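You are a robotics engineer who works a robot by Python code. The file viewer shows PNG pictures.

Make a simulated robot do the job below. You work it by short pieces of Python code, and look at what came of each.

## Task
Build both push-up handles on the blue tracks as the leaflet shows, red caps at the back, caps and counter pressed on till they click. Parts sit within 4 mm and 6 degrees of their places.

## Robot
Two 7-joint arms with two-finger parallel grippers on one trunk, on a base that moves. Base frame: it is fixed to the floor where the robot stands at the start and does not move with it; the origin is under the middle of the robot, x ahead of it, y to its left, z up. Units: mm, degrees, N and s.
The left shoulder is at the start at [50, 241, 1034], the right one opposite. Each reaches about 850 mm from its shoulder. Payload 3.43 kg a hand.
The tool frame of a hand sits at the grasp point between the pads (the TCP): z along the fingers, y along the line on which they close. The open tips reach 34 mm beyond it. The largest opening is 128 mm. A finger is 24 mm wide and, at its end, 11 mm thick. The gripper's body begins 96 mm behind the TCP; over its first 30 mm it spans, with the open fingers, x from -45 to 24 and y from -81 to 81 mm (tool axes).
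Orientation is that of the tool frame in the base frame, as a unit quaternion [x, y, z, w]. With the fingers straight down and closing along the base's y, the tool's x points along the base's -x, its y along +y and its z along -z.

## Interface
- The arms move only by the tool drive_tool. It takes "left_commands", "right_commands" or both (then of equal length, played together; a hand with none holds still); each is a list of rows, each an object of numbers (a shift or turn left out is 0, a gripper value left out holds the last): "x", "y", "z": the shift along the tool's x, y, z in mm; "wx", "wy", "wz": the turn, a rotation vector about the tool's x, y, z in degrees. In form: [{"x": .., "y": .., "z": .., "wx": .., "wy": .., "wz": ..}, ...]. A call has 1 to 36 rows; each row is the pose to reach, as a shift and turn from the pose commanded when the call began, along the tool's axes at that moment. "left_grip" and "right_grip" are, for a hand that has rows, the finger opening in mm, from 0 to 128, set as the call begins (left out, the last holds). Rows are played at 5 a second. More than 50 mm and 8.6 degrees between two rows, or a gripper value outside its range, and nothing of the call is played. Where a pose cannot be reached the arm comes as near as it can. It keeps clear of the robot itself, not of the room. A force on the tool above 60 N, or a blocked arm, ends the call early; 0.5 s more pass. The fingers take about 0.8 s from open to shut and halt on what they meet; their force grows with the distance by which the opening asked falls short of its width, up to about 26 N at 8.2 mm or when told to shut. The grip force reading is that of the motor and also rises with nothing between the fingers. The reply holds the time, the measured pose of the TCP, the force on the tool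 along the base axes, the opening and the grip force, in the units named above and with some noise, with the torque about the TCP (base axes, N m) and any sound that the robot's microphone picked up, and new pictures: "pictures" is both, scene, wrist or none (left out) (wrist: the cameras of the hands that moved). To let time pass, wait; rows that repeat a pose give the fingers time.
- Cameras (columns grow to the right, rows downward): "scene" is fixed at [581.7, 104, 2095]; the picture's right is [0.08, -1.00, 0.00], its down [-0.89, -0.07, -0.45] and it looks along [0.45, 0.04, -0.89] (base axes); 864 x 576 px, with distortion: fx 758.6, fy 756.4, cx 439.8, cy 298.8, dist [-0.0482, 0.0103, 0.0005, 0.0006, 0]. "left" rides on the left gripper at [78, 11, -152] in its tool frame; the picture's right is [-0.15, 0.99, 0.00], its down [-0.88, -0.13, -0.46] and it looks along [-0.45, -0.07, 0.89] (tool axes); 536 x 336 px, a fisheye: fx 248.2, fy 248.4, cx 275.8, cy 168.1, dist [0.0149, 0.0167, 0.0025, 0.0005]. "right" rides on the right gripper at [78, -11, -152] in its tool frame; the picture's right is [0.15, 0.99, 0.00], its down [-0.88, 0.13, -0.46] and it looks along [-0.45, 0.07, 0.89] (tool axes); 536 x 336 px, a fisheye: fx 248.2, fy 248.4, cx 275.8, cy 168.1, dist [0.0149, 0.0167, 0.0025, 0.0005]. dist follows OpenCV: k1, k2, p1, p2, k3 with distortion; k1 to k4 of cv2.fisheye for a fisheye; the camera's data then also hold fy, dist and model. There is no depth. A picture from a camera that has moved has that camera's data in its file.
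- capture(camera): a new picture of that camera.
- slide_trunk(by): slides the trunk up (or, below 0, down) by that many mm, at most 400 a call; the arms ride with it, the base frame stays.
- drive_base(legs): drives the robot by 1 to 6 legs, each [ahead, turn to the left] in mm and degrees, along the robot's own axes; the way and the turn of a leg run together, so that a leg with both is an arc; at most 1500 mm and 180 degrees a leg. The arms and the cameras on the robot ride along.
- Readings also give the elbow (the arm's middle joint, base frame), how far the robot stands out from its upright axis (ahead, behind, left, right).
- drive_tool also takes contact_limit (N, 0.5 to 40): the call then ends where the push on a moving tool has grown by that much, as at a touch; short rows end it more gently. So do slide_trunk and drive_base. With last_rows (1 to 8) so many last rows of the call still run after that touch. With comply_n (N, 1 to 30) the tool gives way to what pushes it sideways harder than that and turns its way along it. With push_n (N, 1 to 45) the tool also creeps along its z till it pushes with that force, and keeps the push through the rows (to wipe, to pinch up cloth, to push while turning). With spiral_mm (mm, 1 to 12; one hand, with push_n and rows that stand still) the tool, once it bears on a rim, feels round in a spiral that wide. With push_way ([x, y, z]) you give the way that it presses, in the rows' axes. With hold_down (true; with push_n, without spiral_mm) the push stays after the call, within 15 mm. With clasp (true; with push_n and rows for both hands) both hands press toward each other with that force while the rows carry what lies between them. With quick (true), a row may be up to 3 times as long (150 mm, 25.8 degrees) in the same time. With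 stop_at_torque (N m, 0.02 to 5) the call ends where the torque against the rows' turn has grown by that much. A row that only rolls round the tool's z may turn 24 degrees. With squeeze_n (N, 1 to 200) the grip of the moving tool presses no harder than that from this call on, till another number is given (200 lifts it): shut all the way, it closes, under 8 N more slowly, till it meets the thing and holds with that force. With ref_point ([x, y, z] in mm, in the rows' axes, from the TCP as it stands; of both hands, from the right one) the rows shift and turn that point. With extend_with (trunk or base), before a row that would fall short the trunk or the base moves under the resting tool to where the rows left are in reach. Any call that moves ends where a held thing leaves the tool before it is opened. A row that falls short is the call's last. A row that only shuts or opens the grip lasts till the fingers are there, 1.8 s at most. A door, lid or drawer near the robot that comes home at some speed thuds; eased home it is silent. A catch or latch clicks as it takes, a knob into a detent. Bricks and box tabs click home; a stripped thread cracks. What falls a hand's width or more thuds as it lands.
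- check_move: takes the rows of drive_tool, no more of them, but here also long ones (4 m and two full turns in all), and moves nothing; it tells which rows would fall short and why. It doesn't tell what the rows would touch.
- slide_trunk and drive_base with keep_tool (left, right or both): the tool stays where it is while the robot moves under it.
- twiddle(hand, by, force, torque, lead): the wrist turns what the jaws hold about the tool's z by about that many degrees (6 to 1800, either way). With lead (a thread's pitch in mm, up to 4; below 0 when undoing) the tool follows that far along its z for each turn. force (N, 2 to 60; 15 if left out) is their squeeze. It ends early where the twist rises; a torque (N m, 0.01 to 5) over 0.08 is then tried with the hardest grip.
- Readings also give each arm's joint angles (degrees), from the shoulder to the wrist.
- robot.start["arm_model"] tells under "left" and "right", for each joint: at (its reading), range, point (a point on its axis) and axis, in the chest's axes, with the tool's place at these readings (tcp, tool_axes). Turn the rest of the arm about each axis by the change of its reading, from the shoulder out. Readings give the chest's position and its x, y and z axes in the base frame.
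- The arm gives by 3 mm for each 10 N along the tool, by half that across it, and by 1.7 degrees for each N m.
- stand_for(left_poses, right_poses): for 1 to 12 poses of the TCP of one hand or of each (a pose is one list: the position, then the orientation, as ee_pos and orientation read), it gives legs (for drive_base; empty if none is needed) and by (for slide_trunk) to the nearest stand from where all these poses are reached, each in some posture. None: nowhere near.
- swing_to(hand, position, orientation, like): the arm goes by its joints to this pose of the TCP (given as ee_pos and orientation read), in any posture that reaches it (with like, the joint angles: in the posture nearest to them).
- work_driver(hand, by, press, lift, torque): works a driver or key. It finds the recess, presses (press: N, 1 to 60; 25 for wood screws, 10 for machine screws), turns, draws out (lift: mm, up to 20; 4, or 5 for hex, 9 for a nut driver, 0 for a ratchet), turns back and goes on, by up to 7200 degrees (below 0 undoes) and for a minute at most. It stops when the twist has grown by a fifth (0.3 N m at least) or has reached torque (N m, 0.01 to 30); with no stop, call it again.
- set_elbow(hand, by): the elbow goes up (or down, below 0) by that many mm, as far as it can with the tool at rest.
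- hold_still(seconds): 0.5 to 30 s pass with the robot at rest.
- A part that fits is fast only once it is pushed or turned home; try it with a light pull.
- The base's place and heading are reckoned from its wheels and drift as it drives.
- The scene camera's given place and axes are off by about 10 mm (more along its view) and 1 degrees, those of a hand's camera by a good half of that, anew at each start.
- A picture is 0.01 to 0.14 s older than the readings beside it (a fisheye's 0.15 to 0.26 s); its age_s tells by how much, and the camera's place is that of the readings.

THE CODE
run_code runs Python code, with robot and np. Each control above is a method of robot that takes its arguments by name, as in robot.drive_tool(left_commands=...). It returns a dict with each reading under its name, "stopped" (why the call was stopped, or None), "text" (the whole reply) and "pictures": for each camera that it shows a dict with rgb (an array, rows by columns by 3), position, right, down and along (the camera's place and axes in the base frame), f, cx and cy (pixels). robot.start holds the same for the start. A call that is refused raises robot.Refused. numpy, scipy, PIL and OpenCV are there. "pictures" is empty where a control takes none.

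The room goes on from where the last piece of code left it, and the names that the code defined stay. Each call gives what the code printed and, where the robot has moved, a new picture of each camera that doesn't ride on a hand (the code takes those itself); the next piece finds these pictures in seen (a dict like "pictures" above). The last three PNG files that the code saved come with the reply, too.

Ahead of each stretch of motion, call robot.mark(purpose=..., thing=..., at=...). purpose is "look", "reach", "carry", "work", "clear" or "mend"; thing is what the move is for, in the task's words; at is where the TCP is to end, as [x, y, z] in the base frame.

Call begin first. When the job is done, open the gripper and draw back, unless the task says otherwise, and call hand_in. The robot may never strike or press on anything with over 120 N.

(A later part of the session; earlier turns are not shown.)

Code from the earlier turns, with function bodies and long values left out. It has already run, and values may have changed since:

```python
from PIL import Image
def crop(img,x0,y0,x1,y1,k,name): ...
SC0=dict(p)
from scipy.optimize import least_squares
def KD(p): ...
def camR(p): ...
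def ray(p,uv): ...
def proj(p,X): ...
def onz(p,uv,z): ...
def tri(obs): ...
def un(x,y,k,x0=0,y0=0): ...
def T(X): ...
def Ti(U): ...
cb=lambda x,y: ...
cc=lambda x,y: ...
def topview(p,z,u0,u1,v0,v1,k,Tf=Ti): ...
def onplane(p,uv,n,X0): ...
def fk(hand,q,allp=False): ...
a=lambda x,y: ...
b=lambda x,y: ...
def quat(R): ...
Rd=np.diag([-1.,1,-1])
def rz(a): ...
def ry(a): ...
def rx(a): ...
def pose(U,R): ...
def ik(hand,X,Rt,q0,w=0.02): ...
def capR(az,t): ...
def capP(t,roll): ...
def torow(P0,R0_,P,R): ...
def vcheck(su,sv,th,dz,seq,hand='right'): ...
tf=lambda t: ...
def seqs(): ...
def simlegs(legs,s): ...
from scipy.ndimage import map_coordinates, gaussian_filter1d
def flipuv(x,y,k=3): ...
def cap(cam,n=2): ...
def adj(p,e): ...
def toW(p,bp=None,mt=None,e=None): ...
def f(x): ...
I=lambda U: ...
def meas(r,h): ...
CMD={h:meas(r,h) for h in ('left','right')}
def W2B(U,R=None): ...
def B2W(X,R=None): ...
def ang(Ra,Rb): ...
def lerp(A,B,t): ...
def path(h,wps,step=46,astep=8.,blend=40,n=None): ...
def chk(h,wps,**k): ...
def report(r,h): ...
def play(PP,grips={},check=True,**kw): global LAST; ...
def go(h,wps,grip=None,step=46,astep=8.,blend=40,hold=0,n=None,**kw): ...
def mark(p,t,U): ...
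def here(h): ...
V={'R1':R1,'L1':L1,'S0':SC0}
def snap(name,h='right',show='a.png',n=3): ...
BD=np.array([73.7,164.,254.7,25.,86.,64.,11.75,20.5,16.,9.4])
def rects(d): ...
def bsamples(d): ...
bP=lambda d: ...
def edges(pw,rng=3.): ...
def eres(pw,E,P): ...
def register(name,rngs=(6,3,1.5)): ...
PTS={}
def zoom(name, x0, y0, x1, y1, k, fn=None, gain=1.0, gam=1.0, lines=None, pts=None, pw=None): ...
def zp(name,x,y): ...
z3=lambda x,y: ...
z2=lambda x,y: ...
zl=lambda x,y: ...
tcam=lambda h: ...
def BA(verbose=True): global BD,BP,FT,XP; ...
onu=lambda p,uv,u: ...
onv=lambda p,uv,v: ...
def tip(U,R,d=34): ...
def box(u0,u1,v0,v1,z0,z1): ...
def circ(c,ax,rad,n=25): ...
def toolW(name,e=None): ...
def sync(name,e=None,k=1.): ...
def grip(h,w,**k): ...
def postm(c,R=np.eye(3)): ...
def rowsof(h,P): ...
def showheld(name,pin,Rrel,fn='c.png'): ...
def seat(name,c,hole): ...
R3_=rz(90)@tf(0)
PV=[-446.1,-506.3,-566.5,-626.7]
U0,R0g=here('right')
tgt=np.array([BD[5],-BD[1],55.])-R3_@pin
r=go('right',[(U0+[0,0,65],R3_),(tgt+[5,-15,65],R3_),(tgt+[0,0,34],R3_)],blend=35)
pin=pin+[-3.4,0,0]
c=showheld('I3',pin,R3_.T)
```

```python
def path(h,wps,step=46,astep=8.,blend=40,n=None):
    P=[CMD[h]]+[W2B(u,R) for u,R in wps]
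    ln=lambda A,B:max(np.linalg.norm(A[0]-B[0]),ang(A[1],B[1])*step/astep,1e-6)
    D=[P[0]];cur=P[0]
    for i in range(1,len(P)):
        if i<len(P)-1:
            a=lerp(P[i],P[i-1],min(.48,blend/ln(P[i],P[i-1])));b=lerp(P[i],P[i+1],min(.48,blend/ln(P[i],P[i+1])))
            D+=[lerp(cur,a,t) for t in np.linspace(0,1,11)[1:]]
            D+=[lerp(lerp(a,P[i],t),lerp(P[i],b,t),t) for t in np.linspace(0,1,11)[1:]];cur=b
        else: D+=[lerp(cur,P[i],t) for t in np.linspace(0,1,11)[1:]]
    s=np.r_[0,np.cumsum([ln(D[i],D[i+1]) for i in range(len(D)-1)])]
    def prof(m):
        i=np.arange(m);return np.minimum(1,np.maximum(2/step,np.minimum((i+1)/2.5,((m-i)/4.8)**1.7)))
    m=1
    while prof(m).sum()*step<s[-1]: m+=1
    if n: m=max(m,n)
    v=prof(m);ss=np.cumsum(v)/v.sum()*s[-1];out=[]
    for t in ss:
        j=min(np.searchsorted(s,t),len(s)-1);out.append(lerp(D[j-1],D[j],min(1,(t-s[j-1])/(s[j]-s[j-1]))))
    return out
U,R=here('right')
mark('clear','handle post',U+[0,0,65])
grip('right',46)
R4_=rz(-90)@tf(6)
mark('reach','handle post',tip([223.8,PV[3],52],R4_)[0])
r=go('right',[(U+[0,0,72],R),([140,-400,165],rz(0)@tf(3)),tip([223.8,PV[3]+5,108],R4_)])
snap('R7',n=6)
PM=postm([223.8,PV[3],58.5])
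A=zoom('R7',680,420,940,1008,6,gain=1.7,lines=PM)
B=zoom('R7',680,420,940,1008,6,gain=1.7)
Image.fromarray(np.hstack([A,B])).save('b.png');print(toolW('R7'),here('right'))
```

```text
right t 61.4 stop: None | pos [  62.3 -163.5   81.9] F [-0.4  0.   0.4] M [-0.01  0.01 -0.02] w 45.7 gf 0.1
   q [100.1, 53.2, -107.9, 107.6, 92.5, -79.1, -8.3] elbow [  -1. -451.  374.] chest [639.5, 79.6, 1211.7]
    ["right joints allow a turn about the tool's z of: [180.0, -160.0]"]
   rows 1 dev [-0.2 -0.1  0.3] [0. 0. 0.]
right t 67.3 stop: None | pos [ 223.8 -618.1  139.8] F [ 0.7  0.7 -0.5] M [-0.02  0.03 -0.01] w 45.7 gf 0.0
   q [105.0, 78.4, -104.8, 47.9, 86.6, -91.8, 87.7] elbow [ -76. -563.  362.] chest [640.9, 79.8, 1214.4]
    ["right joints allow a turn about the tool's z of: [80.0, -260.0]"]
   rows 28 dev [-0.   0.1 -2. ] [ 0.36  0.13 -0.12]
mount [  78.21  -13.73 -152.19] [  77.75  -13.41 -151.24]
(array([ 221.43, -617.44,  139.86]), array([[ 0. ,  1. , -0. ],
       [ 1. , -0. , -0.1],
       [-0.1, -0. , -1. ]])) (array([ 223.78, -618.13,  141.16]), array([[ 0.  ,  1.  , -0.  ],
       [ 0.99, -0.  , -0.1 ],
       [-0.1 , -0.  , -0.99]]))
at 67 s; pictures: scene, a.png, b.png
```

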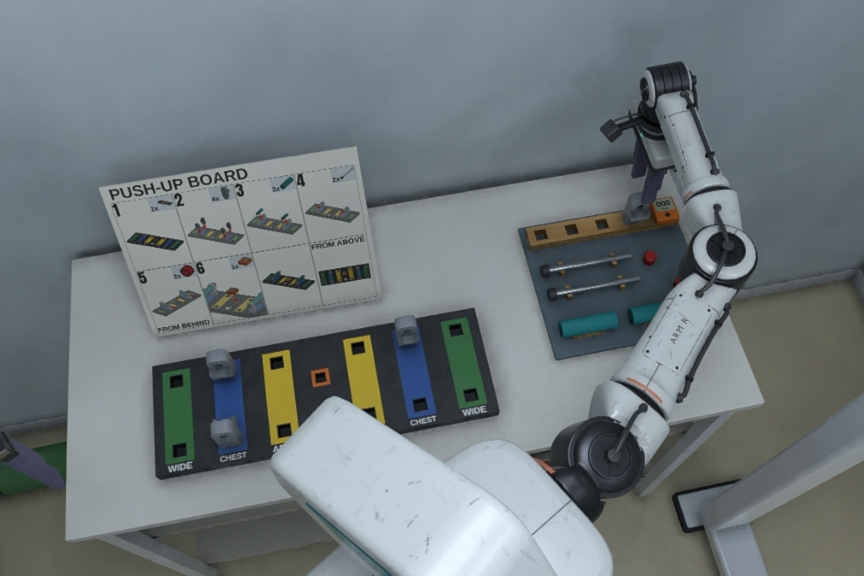

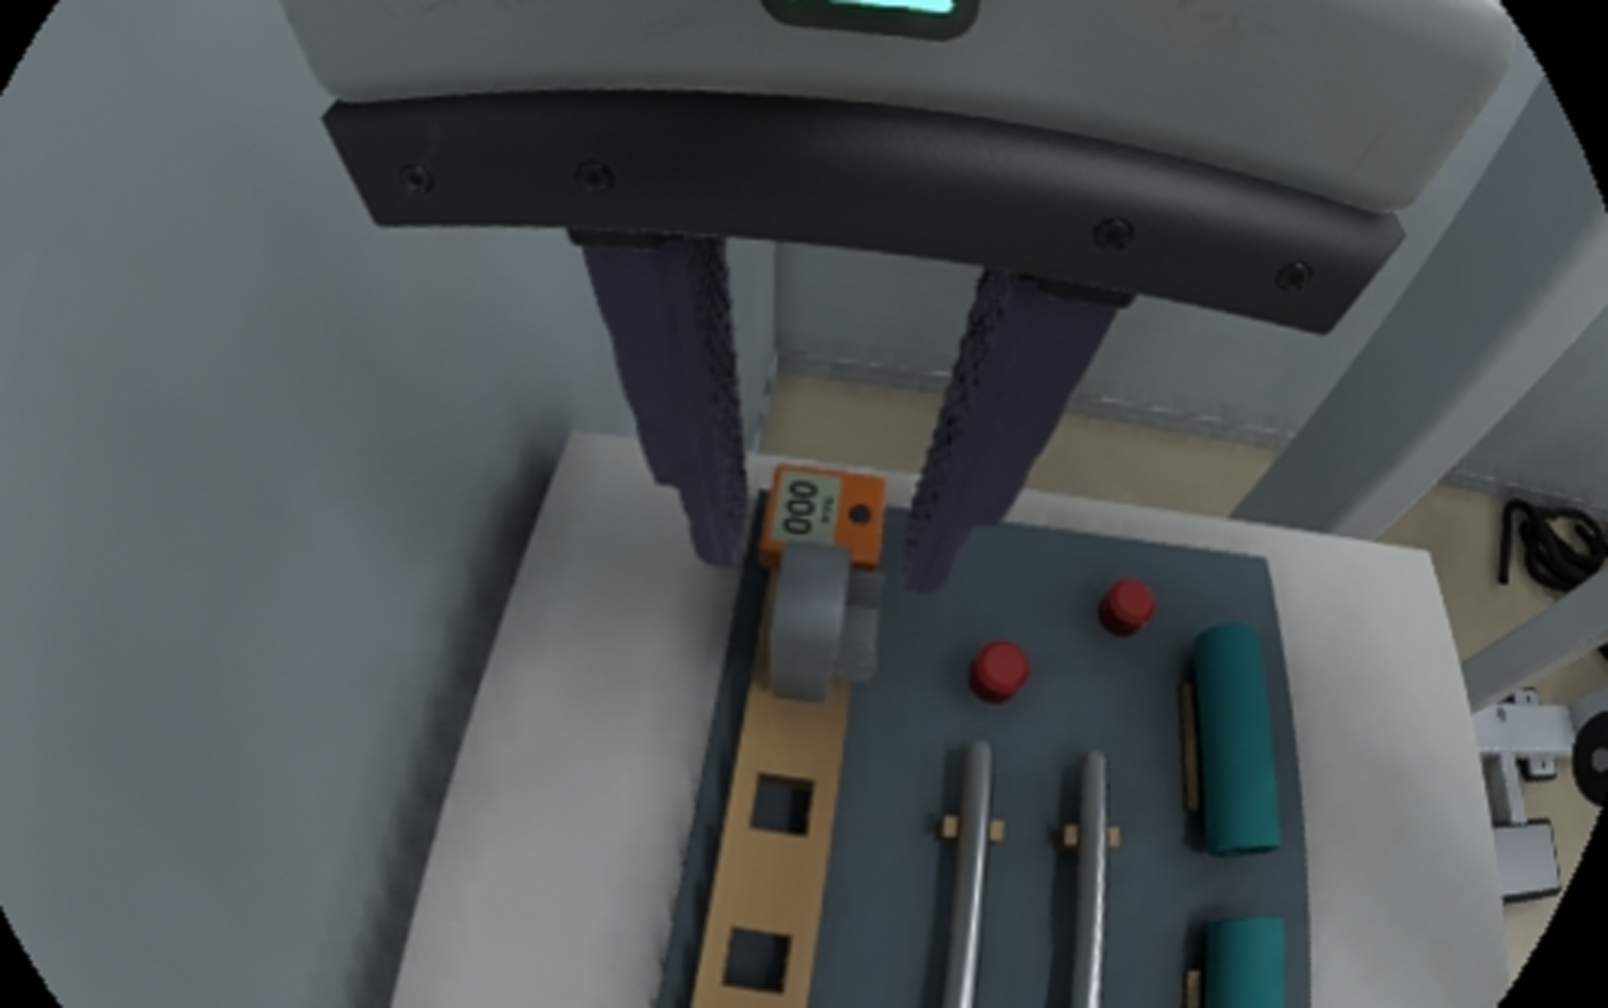

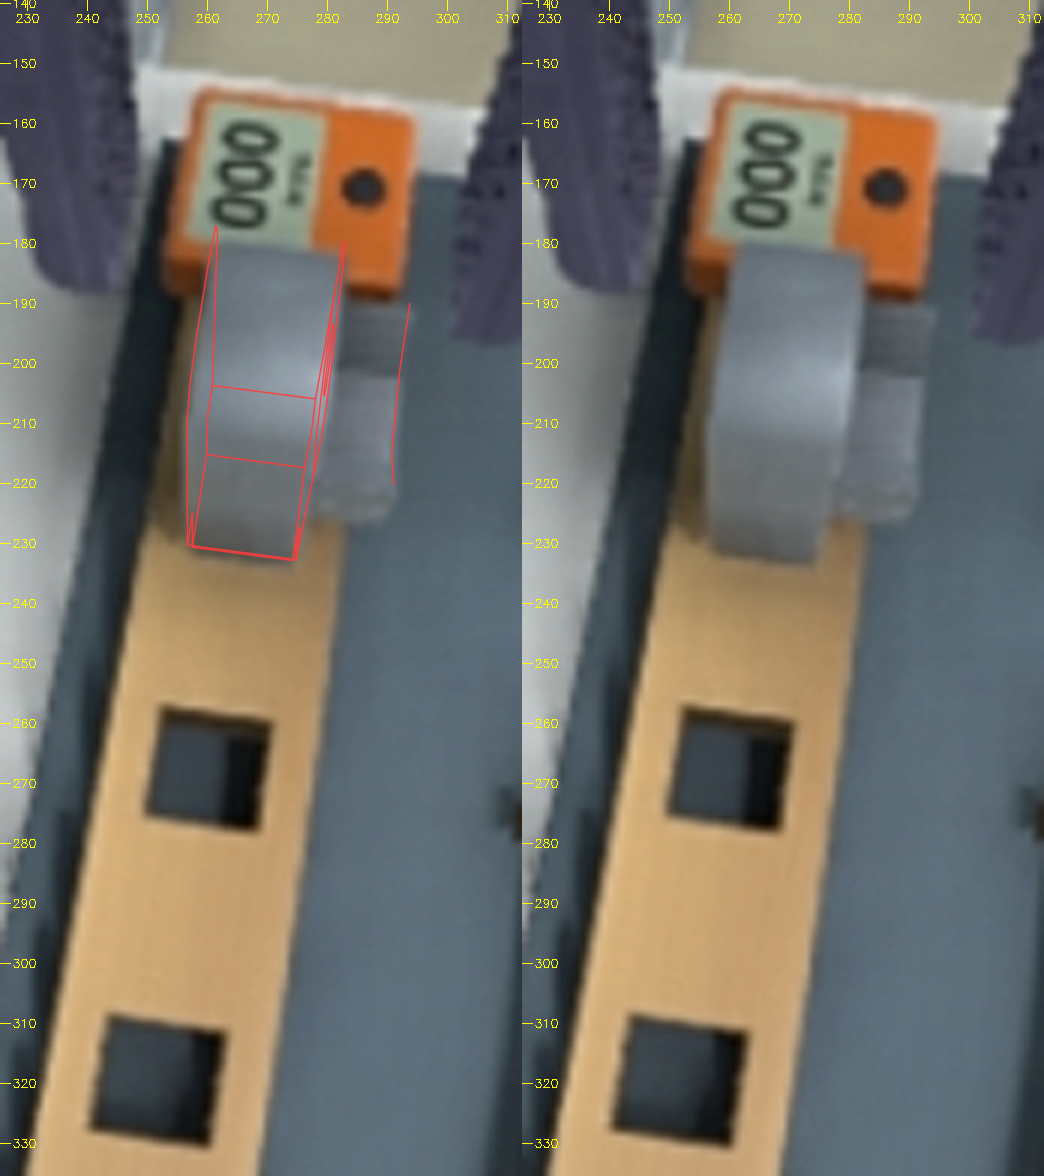

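```python
sync('R7',k=.5)
r=go('right',[tip([223.8,PV[3],52],R4_)],step=25)
r=grip('right',0)
assert 20<r['right_width']<23.5
snap('G4',show='b.png',n=6);print(toolW('G4')[0])
U0,R0g=here('right');pin=R0g.T@(np.array([U0[0],PV[3],58.8])-U0);print(U0,pin)
Rp=rz(90)@tf(6);tgt=np.array([-BD[5],-BD[1],55.])-Rp@pin
mark('carry','handle post',tgt)
r=go('right',[(U0+[0,0,70],R4_),([75,-400,160],rz(0)@tf(6)),(tgt+[0,-10,62],Rp),(tgt+[0,0,34],Rp)],blend=35)
snap('H4',n=6);register('H4')
c=showheld('H4',pin,R4_.T)
```

```text
sync [-2.35  0.69 -1.3 ] [ 0.34  0.03 -0.17]
right t 68.9 stop: None | pos [ 224.6 -623.2   85.4] F [-0.8  0.2 -0.5] M [ 0.    0.01 -0.04] w 45.7 gf 0.0
   q [95.7, 77.7, -105.7, 46.2, 91.6, -83.5, 87.3] elbow [ -70. -560.  349.] chest [640.9, 79.9, 1214.4]
    ["right joints allow a turn about the tool's z of: [80.0, -260.0]"]
   rows 6 dev [ 0.8 -0.1 -0.4] [-0.21  0.15 -0.03]
right t 69.6 stop: None | pos [ 224.7 -623.2   85.3] F [-0.3 -0.2  0.4] M [ 0.02  0.02 -0.01] w 21.6 gf 26.0
   q [95.7, 77.7, -105.7, 46.2, 91.6, -83.5, 87.3] elbow [ -70. -560.  349.] chest [641.0, 79.9, 1214.4]
    ["right joints allow a turn about the tool's z of: [80.0, -260.0]"]
   rows 1 dev [ 0.8 -0.1 -0.4] [-0.17  0.12 -0.02]
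mount [  77.88  -12.67 -150.99] [  78.22  -11.8  -150.5 ]
[ 223.11 -623.23   84.28]
[ 224.12 -623.17   85.66] [-0.66  0.03 27.08]
right t 75.5 stop: None | pos [ -62.7 -164.6  114.8] F [ 0.7  0.3 -1.1] M [-0.01  0.01  0.04] w 21.6 gf 25.4
   q [107.5, 59.3, -108.0, 134.7, 93.0, -76.0, 12.6] elbow [ -18. -484.  395.] chest [639.6, 79.6, 1210.9]
    ["right joints allow a turn about the tool's z of: [160.0, -180.0]"]
   rows 28 dev [-0.2 -1.  -1. ] [ 0.05 -0.12 -0.12]
mount [  77.83  -12.87 -151.52] [  78.81  -12.3  -150.76]
H4 edges 254 of 255 rms 0.16 e [ 0.15  1.41 -2.19  0.27  0.09  0.17] bias 0.26
held at [ -61.96 -162.4    89.35] [  0.38  -0.09 179.88]
at 76 s; pictures: scene, b.png, a.png, c.png
```

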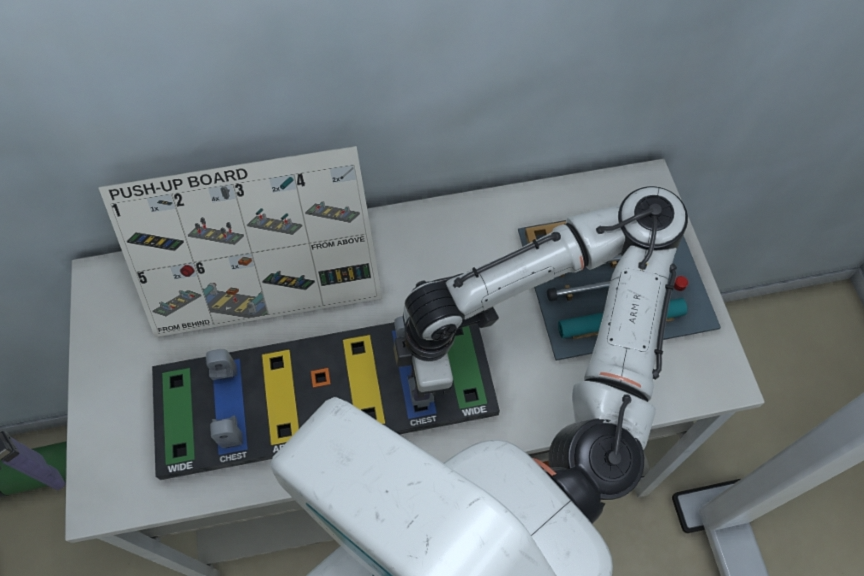

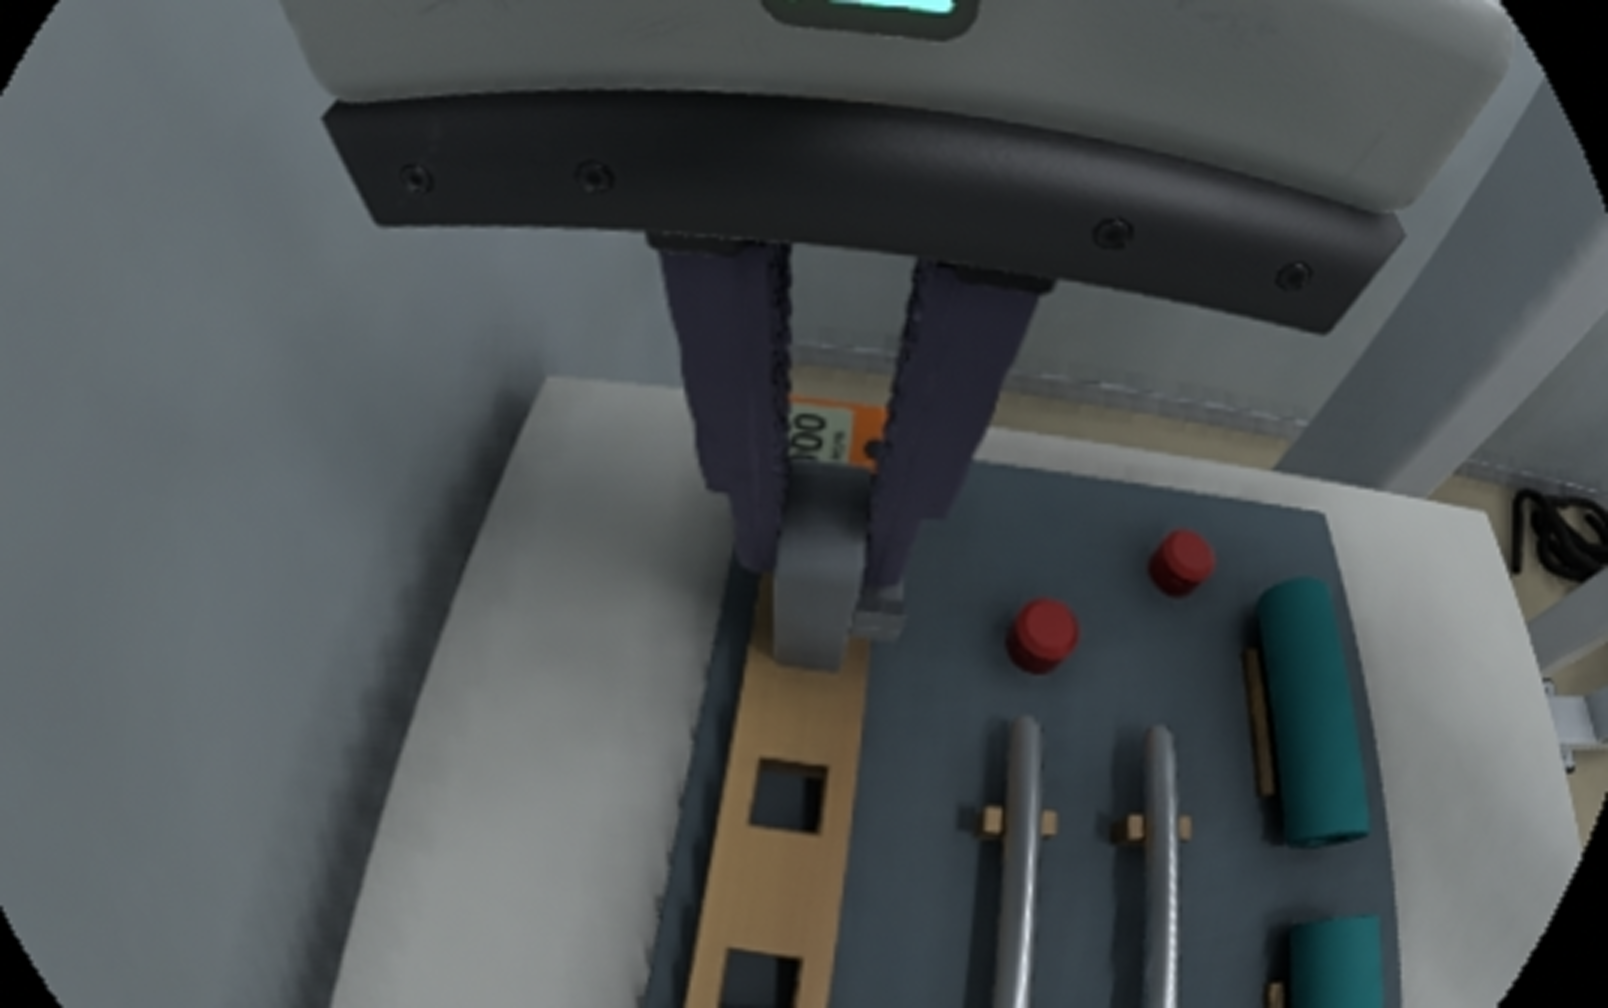

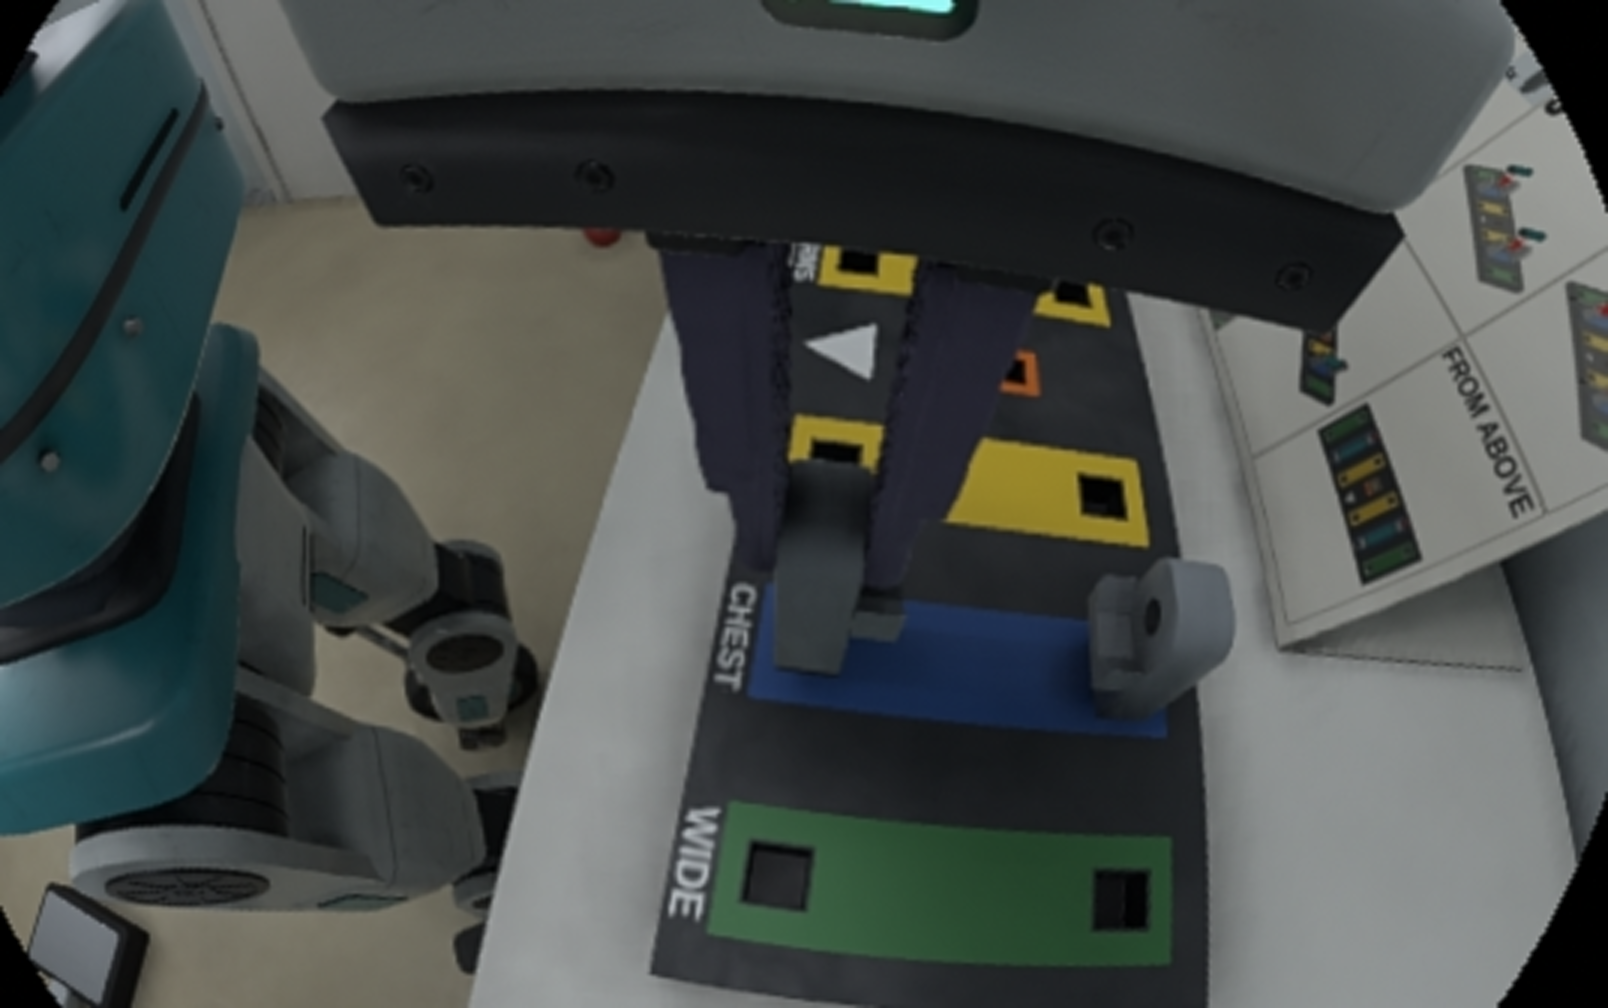

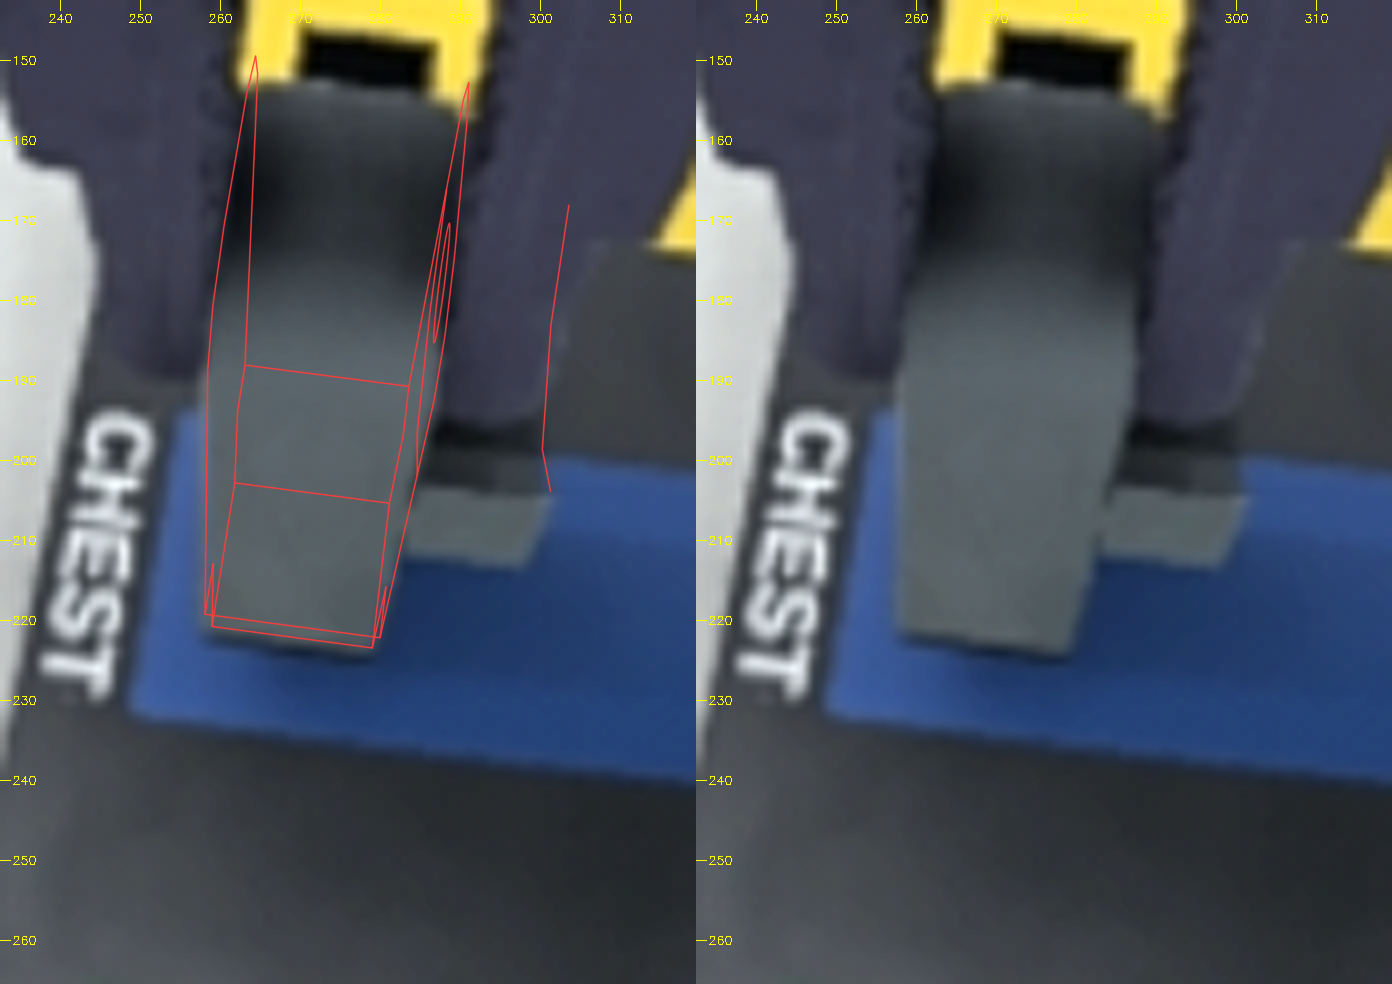

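```python
pin=pin+[1.7,0,0]
ok=seat('H4',c+[-.3,-1.6,0],(-BD[5],-BD[1]))
snap('I4',show=None,n=6);register('I4');c=showheld('I4',pin,R4_.T)
def cyl(a,b,rad,pw=None):
    a=np.array(a,float);b=np.array(b,float);ax=(b-a)/np.linalg.norm(b-a);return [circ(a,ax,rad),circ(b,ax,rad)]
w5=toW(V['R5']);w6=toW(V['R6']);wg=toW(V['G2']);w4=toW(V['R4']);sw=toW(SC0)
print(tri([(wg,flipuv(1284,562)),(w5,flipuv(1219,614)),(sw,cb(785,877))]),tri([(w6,flipuv(415,521)),(toW(V['G3']),flipuv(362,443)),(w4,flipuv(292,772))]))
GM=cyl([27,-434,2],[27,-536,2],17)+cyl([27,-564,2],[27,-666,2],17)
zoom('G2',1130,340,1450,920,6,'a.png',gain=1.5,lines=GM)
zoom('G3',180,220,520,780,6,'b.png',gain=1.5,lines=GM);
```

```text
sync [ 0.6  -1.91  0.58] [-0.39  0.11 -0.09]
right t 78.5 stop: stopped in row 12 (right hand): the force on the tool changed by as much as was asked; the commanded pose now lies on the row's line, as far along as the tool got | pos [ -61.2 -161.2   81.8] F [-0.4  0.   0.6] M [-0.   -0.01  0.  ] w 21.6 gf 25.8
   q [103.4, 57.7, -111.4, 133.9, 86.7, -72.1, 14.2] elbow [ -14. -472.  380.] chest [640.5, 80.0, 1212.1]
    ["right joints allow a turn about the tool's z of: [150.0, -180.0]", "stopped in row 12 (right hand): the force on the tool changed by as much as was asked; the commanded pose now lies on the row's line, as far along as the tool got"]
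   rows 14 dev [1.  0.7 8. ] [ 0.43 -0.2  -0.  ]
went 34.571252503211326 of 34.35205680797769
mount [  76.2   -10.85 -151.86] [  76.18  -10.79 -152.03]
I4 edges 204 of 208 rms 0.16 e [-0.46 -0.42  0.09 -0.    0.04  0.1 ] bias 0.28
held at [ -61.65 -158.69   54.16] [  0.18  -0.05 179.86]
(array([  26.56, -561.25,   -0.35]), [0.2, 0.32, 0.15]) (array([  25.75, -531.17,    0.62]), [1.66, 1.63, 1.61])
at 79 s; pictures: scene, c.png, a.png, b.png
```

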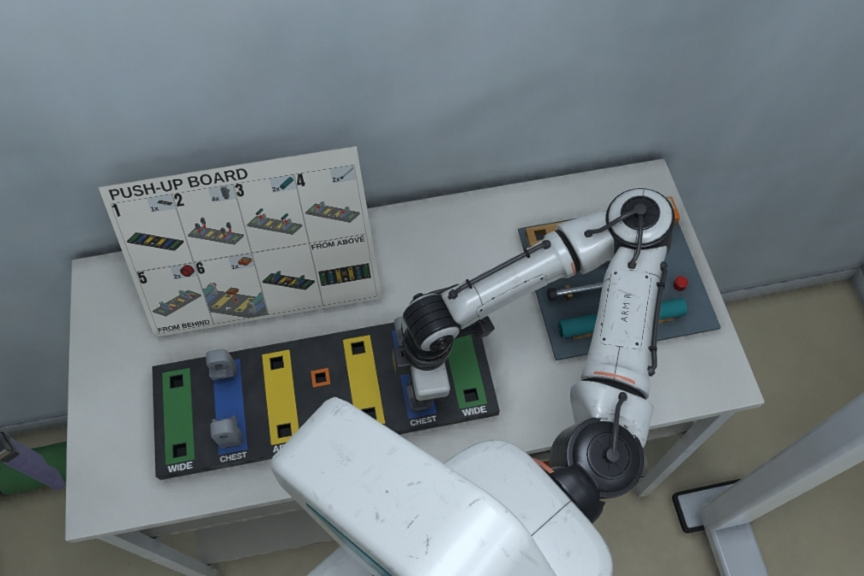

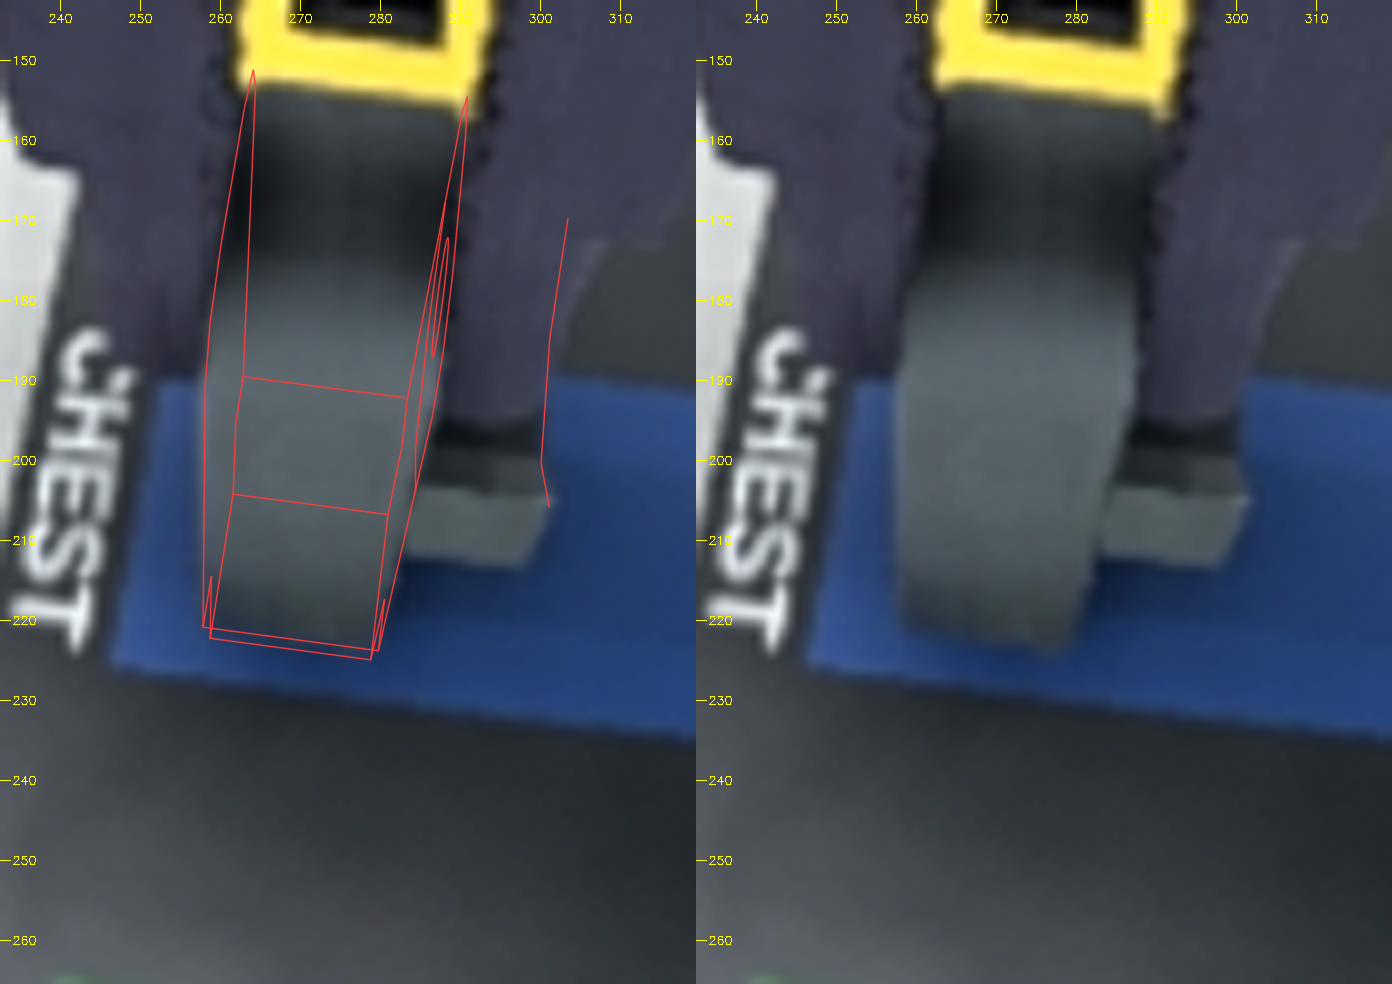

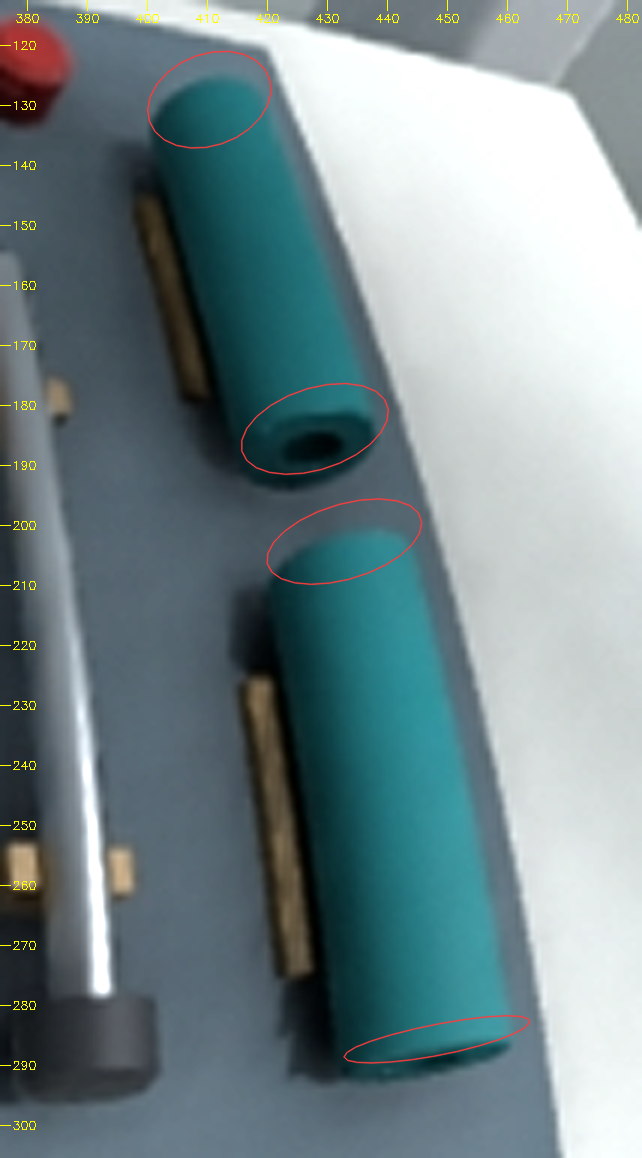

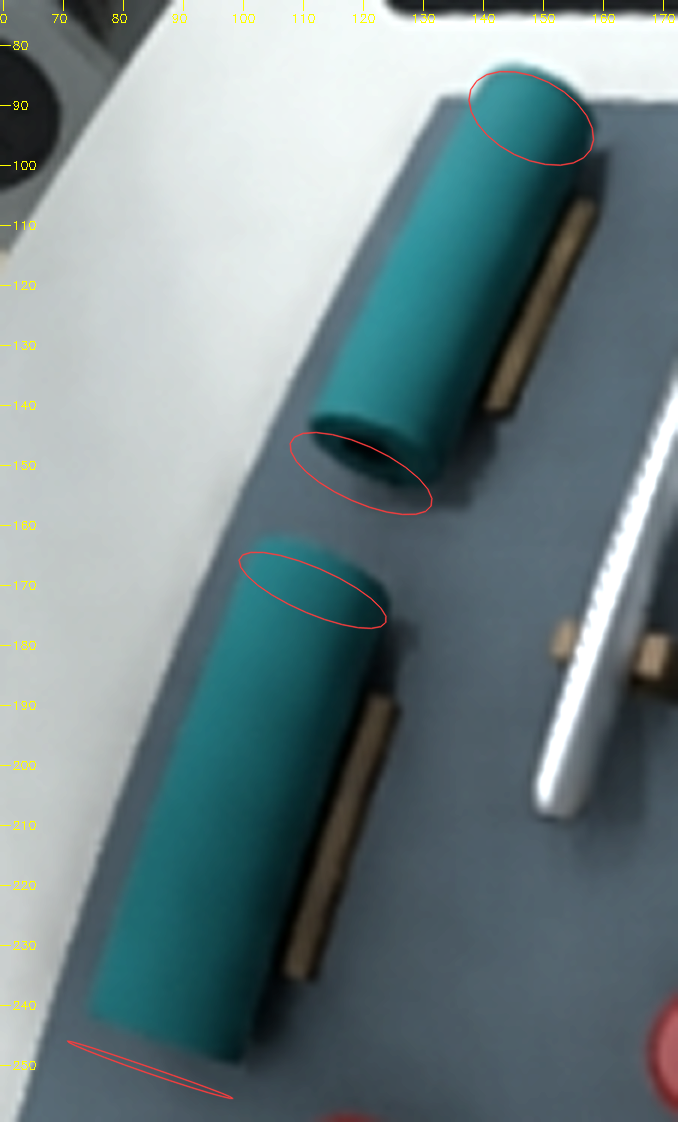

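```python
from scipy.spatial import ConvexHull
print('rail',tri([(toW(V['G2']),zp('G2',294,974)),(toW(V['G3']),zp('G3',582,202))]),tri([(toW(V['G2']),zp('G2',260,680)),(toW(V['G3']),zp('G3',495,408))]))
for k,a_ in dict(trayFL=(400,267),trayFR=(171,849),sock0=(876,306),sock1=(872,343),sock2=(821,338),sock3=(824,301)).items(): PTS[k].append(('G3',flipuv(*a_)))
for k,a_ in dict(tabBR=(572,432),trayFR=(1268,557),tabFR=(1428,551)).items(): PTS[k].append(('R7',flipuv(*a_)))
for k,a_ in dict(tabBR=(547,377),trayFR=(1326,514),tabFR=(1487,513)).items(): PTS[k].append(('G4',flipuv(*a_)))
PTS['cap1']=[('G4',flipuv(1048,624)),('R7',flipuv(1003,664)),('G3',flipuv(534,742)),('R6',flipuv(583,791)),('G2',flipuv(1030,397)),('R3',flipuv(1199,958))]
PTS['cap2']=[('G4',flipuv(1188,552)),('R7',flipuv(1132,598)),('G3',flipuv(349,808)),('R6',flipuv(421,845)),('G2',flipuv(1140,363))]
BA(False);print({k:XP[k] for k in('cap1','cap2','trayFR','trayFL','tabFR')})
def score(img,kind):
    f=img.astype(float);R_,G,B=f[...,0],f[...,1],f[...,2]
    if kind=='teal': return 150*(G-R_)/(G+R_+10)
    if kind=='red': return 150*(R_-G)/(G+R_+10)
    return f@[.3,.59,.11]
def vplane(pw,c):
    z=c-pw['position'];z/=np.linalg.norm(z);x=np.cross(pw['down'],z);x/=np.linalg.norm(x);return np.stack([x,np.cross(z,x),z],1)
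def vp(M,d): d=d@M;return 248*d[:,:2]/d[:,2:]
def siledges(pw,X,kind,rng=3,thr=2.):
    M=vplane(pw,X.mean(0));q=vp(M,X-pw['position']);q=q[ConvexHull(q).vertices];q=np.r_[q,q[:1]]
    s=np.r_[0,np.cumsum(np.linalg.norm(np.diff(q,axis=0),axis=1))];out=[];img=pw['rgb'].astype(float);sc=score(pw['rgb'],kind);ts=np.arange(-rng-3,rng+3.01,.25)
    for t in np.arange(.3,s[-1],1.5):
        j=np.searchsorted(s,t)-1;tg=(q[j+1]-q[j])/(s[j+1]-s[j]);p0=q[j]+tg*(t-s[j]);n=np.array([tg[1],-tg[0]])
        uv=proj(pw,pw['position']+np.c_[p0+ts[:,None]*n,np.full(len(ts),248)]@M.T)
        if uv.min()<1 or uv[:,0].max()>img.shape[1]-2 or uv[:,1].max()>img.shape[0]-2: continue
        dg=np.linalg.norm([gaussian_filter1d(map_coordinates(img[...,c],[uv[:,1],uv[:,0]],order=1),3,order=1)*w for c,w in enumerate((.55,.77,.33))],axis=0)
        k=12+np.argmax(dg[12:-12])
        if k in(12,len(ts)-13) or dg[k]<thr*.4: continue
        if kind in('teal','red'):
            pr=map_coordinates(sc,[uv[:,1],uv[:,0]],order=1)
            if pr[k-9]<45 or pr[k+9]>42: continue
        out.append((*(p0+n*(ts[k]+.125*(dg[k-1]-dg[k+1])/(dg[k-1]-2*dg[k]+dg[k+1]))),*n))
    return M,np.array(out).reshape(-1,4)
def silfit(model,x0,sig,pws,kind,rngs=(5,3,1.5)):
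    x=np.array(x0,float);x0=x.copy()
    for rg in rngs:
        ES=[siledges(pw,model(x),kind,rg) for pw in pws]
        def f(y):
            X=model(y);o=[(vp(M,X-pw['position'])@E[:,2:].T).max(0)-(E[:,:2]*E[:,2:]).sum(1) for pw,(M,E) in zip(pws,ES)]
            r_=np.concatenate(o);c=rg/4;return np.r_[np.sign(r_)*c*np.sqrt(np.log1p((r_/c)**2)),(y-x0)/sig]
        so=least_squares(f,x,diff_step=None,x_scale=np.array(sig,float));x=so.x
    print('fit',x,'n',[len(E) for M,E in ES],'rms',so.fun.std().round(2));return x
def cylpts(c,ax,L,rad): ax=np.array(ax,float);ax/=np.linalg.norm(ax);return np.r_[circ(np.array(c)-ax*L/2,ax,rad,49),circ(np.array(c)+ax*L/2,ax,rad,49)]
gm=lambda x:cylpts(x[:3],[x[5]/57.3,1,0],x[3],x[4])
GX=[silfit(gm,[27,v,-2,100,16,0],[5,5,5,5,3,3],[toW(V[k]) for k in ('R4','G1','R5','G2','R6','G3','R7','G4')],'teal') for v in(-481,-611)]
cm=lambda x:cylpts(x[:3],[0,0,1],x[3],x[4])
CX=[silfit(cm,[*XP[k][:2],-9,20,13],[5,5,5,5,3],[toW(V[k]) for k in ('R3','R5','G2','R6','G3','R7','G4')],'red') for k in('cap1','cap2')]
```

```text
rail (array([  46.09, -450.3 ,  -10.39]), [1.63, 1.22]) (array([  46.22, -509.66,   -9.91]), [0.43, 0.39])
BP [1020.66  359.88  865.6    17.71] [0.28 0.32 1.38 0.05] 
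BD [ 72.04 160.01 247.99  23.88  82.8   62.45  11.54  20.    15.07   9.17] 0.06 
right [ 11.36  -5.53 -10.38  -0.45   0.38   0.22] [0.22 0.8  1.1  0.04 0.05 0.05] 
left [-2.61  0.5  10.92 -0.36 -0.17 -0.39] 
scene [11.35 -9.08  7.41  0.11 -1.43 -1.47] FT [11.68 32.89  0.98  0.11]
{'cap1': array([ 139.59, -635.83,   -0.06]), 'cap2': array([  75.94, -675.19,   -0.09]), 'trayFR': array([ -21.21, -720.47,  -18.06]), 'trayFL': array([ -21.52, -411.39,  -18.63]), 'tabFR': array([-167.52, -746.92,  -25.68])}
fit [  27.06 -480.92   -3.16   99.25   17.51    0.86] n [101, 95, 102, 115, 89, 93, 50, 37] rms 0.26
fit [  27.   -610.99   -2.81  100.09   16.98    3.4 ] n [64, 48, 83, 84, 96, 108, 90, 105] rms 0.37
fit [ 139.37 -636.02   -9.17   15.62   11.84] n [34, 0, 38, 24, 32, 42, 49] rms 0.2
fit [  75.43 -675.41   -9.48   15.47   11.77] n [0, 32, 35, 37, 45, 38, 44] rms 0.21
at 79 s; pictures: none, as the robot has not moved
```

```python
U,R=here('right')
mark('clear','handle post',U+[0,-5,60])
grip('right',52)
Rq=rz(90)@Rd
mark('reach','grip',tip([27,-481,-8.5],Rq)[0])
r=go('right',[(U+[0,-5,62],R),tip([27,-475,75],Rq),tip([27,-481,22],Rq)],blend=35)
snap('R8',n=6);register('R8')
print(toolW('R8')[0],here('right')[0])
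x=silfit(gm,[27,-481,-3,100,17,0],[5,5,5,.1,.1,1],[toW(V['R8'])],'teal')
```

```text
right t 79.3 stop: None | pos [ -61.1 -161.6   82.6] F [-0.2  0.2  0.3] M [0.   0.04 0.  ] w 51.8 gf 0.0
   q [103.4, 57.7, -111.4, 133.9, 86.7, -72.1, 14.2] elbow [ -14. -472.  381.] chest [640.7, 80.1, 1212.2]
    ["right joints allow a turn about the tool's z of: [150.0, -180.0]"]
   rows 1 dev [-0.1 -0.   0.2] [0. 0. 0.]
right t 82.2 stop: None | pos [  26.2 -480.8   58.2] F [ 0.4  0.5 -0.7] M [-0.   -0.01 -0.01] w 51.8 gf 0.0
   q [106.7, 111.4, -112.3, 117.7, 81.6, -87.2, -53.8] elbow [-226. -641.  314.] chest [640.7, 80.1, 1212.3]
    ["right joints allow a turn about the tool's z of: [230.0, -110.0]"]
   rows 13 dev [-0.8  0.2  2.2] [-0.14  0.19  0.11]
mount [  77.39  -11.1  -149.95] [  77.04  -10.97 -151.51]
R8 edges 0 of 0 rms nan e [0. 0. 0. 0. 0. 0.] bias 0.0
[  25.99 -480.77   55.97] [  26.73 -480.95   56.73]
fit [  26.69 -474.74  -13.7   100.01   16.9    -0.1 ] n [149] rms 0.29
at 82 s; pictures: scene, a.png
```

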